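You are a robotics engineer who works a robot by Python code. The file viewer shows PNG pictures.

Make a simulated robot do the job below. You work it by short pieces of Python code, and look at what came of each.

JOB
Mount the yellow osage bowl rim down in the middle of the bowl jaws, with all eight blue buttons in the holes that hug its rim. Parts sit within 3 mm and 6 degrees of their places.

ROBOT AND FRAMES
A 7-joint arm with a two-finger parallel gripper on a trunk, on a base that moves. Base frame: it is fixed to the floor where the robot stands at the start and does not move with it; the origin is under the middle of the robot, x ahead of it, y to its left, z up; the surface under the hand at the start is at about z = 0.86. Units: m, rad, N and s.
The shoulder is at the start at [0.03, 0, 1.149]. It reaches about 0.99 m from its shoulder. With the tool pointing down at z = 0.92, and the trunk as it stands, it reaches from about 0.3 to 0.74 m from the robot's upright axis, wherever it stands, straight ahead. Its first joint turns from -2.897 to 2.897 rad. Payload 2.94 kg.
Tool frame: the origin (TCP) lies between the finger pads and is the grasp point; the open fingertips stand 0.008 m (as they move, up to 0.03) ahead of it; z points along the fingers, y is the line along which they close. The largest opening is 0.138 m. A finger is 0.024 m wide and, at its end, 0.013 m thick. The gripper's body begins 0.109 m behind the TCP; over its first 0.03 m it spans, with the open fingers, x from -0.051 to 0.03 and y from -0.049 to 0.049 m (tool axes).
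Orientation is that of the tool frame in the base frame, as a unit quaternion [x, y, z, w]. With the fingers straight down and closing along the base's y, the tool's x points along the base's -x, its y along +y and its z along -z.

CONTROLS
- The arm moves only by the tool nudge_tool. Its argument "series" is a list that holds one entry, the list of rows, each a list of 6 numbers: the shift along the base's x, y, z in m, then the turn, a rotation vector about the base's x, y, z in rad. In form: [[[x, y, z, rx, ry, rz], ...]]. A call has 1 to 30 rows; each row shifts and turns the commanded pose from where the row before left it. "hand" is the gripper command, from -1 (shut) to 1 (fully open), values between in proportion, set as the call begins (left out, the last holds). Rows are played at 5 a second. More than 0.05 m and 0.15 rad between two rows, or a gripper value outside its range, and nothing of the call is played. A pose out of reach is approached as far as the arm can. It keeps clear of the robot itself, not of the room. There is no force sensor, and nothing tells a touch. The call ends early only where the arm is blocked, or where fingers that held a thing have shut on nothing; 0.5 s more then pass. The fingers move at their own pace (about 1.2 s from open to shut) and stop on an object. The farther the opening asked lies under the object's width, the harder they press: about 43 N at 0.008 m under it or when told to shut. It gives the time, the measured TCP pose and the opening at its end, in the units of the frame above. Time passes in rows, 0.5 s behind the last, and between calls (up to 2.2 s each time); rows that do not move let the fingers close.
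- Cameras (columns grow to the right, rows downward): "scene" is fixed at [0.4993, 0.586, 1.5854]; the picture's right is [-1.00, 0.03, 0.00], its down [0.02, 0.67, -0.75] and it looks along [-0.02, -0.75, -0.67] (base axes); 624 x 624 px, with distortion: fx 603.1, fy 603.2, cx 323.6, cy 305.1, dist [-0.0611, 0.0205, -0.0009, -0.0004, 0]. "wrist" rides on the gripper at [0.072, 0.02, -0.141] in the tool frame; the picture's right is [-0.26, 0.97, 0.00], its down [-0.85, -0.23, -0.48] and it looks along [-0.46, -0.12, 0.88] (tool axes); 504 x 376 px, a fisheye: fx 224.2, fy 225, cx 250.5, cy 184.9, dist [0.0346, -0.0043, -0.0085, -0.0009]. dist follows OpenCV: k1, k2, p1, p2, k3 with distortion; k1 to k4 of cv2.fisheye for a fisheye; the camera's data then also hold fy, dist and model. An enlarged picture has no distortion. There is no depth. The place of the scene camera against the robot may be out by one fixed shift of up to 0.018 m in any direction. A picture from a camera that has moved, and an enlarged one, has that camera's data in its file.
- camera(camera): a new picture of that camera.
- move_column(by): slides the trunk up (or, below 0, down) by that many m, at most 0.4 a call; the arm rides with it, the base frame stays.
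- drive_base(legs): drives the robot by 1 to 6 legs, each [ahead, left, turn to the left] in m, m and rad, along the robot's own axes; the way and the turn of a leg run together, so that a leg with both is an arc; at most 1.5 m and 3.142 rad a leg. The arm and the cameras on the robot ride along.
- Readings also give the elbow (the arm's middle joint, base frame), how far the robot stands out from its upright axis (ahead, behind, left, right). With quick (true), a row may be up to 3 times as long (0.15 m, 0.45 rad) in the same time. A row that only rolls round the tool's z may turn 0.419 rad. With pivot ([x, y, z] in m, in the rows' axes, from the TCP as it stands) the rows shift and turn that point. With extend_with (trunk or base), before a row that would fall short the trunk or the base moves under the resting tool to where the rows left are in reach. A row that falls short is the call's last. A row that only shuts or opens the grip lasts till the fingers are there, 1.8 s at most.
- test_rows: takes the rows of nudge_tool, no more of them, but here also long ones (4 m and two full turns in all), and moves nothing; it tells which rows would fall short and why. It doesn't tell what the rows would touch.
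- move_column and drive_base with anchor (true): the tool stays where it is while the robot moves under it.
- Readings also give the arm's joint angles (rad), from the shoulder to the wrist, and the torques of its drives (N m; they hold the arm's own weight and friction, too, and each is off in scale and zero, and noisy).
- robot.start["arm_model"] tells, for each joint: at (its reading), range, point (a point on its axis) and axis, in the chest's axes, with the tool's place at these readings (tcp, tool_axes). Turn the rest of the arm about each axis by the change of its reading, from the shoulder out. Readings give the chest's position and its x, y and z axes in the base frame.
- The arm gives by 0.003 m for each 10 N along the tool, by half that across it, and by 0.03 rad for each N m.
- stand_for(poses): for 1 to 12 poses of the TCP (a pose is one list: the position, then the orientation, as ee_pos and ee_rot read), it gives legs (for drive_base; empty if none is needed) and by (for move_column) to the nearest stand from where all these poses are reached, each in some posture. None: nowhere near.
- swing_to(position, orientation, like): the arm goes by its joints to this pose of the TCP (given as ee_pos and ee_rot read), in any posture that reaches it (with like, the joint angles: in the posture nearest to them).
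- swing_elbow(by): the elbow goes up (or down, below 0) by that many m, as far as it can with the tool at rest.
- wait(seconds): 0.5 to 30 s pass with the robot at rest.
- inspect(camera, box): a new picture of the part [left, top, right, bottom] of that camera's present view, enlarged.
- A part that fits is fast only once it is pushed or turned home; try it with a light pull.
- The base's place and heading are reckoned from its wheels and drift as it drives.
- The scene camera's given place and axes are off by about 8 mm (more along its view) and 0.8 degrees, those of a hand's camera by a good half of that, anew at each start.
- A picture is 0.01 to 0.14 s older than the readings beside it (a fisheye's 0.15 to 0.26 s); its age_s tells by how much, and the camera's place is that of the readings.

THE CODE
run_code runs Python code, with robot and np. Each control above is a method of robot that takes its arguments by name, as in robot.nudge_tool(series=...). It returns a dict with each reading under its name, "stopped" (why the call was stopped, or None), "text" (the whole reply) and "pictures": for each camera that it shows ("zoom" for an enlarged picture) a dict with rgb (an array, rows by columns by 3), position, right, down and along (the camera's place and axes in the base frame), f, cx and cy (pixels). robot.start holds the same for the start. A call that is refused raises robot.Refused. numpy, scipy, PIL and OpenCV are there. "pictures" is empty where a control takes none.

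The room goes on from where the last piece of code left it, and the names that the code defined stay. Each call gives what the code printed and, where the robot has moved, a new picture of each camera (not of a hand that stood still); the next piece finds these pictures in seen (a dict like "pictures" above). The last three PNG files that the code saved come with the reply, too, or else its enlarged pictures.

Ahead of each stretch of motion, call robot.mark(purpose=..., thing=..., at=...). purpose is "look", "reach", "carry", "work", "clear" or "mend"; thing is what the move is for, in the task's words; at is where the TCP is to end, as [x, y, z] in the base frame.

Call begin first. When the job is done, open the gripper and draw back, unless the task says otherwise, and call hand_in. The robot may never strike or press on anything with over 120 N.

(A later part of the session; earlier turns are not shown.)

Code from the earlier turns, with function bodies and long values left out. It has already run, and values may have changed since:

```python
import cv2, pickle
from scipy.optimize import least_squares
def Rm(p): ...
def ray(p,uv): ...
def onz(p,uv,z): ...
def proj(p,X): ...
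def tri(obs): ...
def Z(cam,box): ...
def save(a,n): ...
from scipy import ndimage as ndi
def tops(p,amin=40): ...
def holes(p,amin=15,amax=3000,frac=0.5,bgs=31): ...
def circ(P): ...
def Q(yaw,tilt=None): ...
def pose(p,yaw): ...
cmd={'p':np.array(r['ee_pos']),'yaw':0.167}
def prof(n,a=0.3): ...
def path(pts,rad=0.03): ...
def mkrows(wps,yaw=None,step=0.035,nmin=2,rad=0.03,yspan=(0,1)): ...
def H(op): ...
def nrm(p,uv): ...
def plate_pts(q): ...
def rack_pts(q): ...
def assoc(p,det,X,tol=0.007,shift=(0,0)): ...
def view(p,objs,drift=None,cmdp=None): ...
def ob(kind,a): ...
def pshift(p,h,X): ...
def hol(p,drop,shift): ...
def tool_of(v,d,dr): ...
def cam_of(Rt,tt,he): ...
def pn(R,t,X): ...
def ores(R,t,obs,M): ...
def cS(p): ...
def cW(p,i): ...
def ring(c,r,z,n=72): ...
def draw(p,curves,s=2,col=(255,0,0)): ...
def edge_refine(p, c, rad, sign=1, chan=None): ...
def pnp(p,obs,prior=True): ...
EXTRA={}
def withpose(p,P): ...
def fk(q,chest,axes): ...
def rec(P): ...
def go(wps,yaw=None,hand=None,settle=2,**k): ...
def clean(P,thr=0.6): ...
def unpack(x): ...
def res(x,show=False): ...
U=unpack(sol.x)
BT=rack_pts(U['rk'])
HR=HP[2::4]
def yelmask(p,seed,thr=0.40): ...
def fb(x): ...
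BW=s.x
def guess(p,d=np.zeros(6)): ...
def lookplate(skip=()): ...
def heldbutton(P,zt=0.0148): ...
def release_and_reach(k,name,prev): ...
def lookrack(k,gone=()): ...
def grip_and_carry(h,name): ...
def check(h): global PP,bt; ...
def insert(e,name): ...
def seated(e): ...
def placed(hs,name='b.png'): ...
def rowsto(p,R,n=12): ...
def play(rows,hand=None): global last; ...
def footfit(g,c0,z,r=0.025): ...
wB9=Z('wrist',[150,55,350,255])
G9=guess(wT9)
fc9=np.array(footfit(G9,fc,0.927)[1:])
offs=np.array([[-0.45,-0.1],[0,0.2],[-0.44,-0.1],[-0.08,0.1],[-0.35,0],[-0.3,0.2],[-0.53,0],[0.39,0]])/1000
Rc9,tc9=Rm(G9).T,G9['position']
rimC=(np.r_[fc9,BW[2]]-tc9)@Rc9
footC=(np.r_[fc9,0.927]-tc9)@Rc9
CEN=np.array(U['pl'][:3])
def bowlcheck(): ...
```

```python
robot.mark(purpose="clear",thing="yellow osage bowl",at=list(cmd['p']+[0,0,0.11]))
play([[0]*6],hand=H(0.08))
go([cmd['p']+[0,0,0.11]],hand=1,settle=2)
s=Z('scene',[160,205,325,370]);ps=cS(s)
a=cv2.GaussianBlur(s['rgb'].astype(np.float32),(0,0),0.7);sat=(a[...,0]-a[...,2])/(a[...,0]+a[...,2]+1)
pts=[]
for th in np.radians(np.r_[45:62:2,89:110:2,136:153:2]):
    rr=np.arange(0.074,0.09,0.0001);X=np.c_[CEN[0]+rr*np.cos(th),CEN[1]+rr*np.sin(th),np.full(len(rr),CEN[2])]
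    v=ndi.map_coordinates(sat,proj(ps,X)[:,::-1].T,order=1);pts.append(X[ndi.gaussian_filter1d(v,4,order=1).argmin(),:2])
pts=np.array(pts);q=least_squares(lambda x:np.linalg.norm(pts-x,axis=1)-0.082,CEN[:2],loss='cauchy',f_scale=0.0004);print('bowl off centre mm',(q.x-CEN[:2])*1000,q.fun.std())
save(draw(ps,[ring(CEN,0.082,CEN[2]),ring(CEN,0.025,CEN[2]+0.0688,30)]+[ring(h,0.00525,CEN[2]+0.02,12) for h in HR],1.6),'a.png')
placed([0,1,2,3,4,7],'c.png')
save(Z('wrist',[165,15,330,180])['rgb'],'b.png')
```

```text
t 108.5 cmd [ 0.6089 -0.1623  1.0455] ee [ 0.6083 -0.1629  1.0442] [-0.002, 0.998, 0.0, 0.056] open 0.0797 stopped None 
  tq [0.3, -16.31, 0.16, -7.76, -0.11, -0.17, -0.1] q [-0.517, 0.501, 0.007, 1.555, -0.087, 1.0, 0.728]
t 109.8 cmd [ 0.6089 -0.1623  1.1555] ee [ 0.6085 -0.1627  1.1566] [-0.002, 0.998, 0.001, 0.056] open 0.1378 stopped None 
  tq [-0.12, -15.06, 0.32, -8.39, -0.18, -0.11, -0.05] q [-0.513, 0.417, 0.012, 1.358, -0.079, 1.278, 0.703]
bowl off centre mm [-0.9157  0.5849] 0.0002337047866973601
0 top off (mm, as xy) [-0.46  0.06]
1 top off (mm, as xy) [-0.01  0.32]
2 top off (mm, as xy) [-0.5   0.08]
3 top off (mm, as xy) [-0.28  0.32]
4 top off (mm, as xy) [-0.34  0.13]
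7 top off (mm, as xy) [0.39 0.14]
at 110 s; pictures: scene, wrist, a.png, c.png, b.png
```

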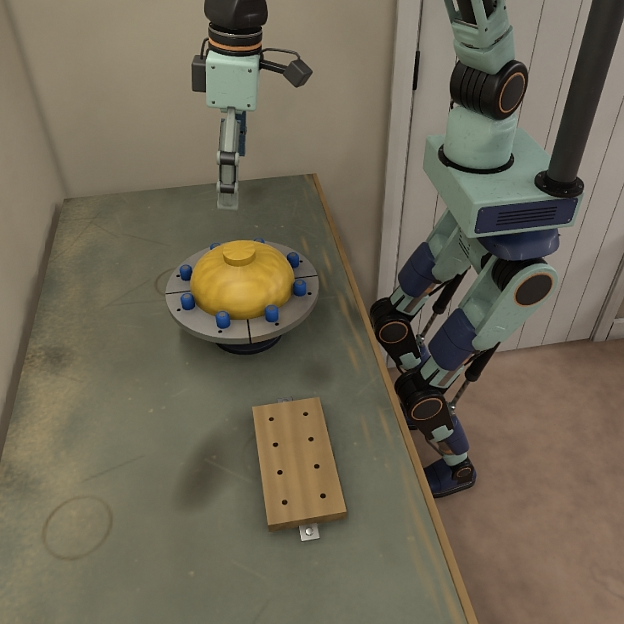

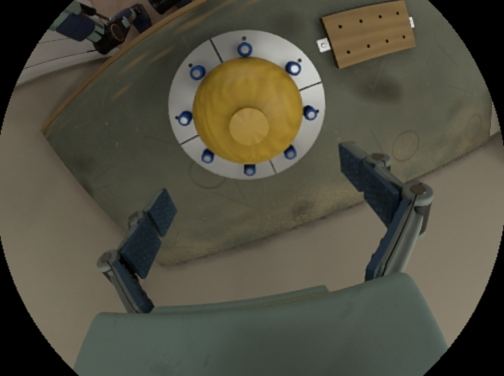

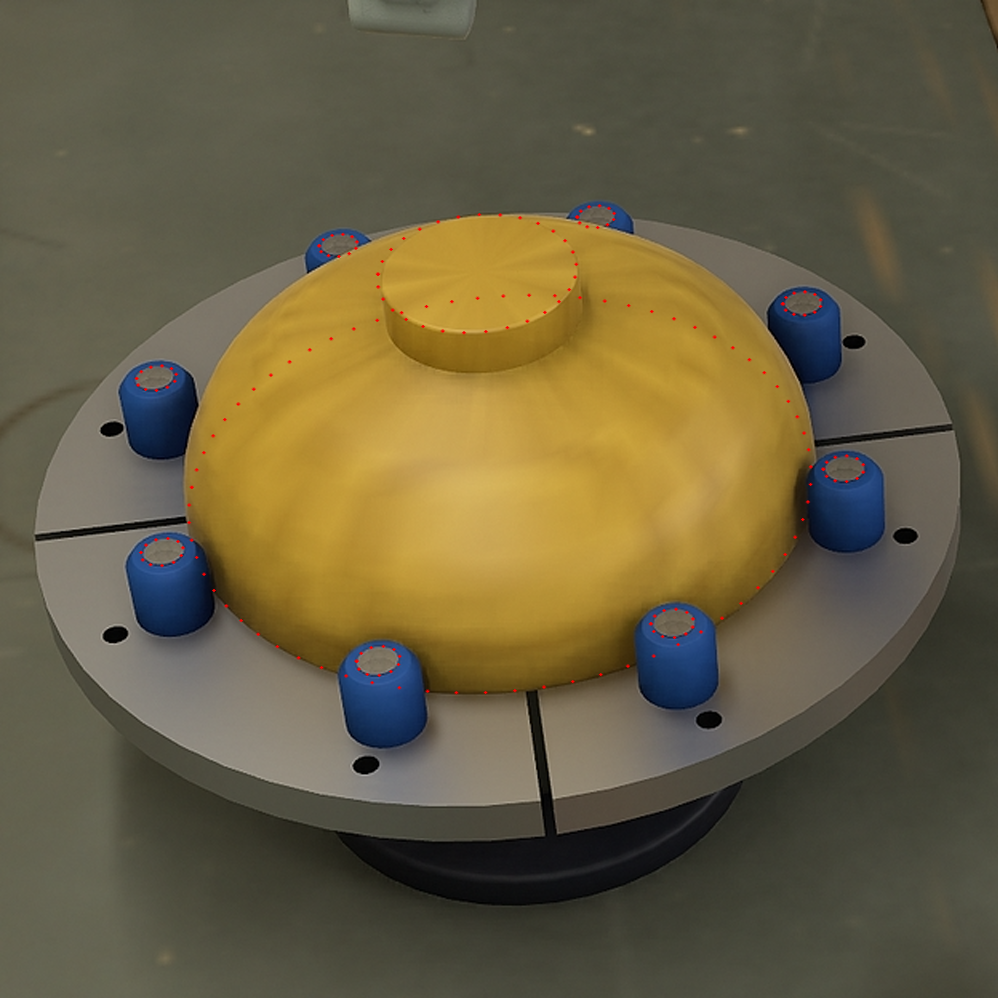

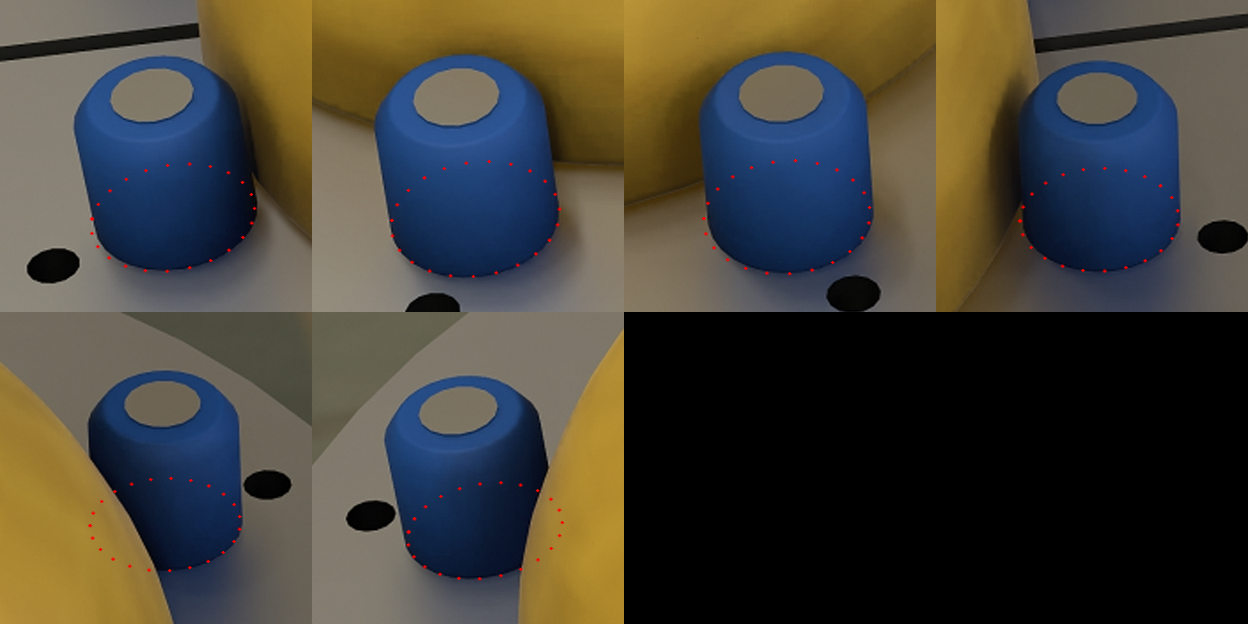

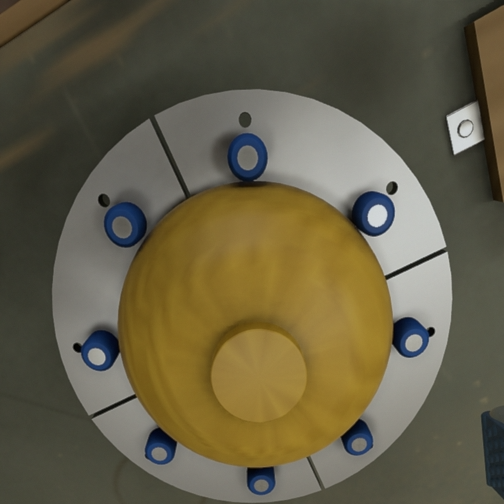

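Request:
hand_in()

```text
Handed in.
```

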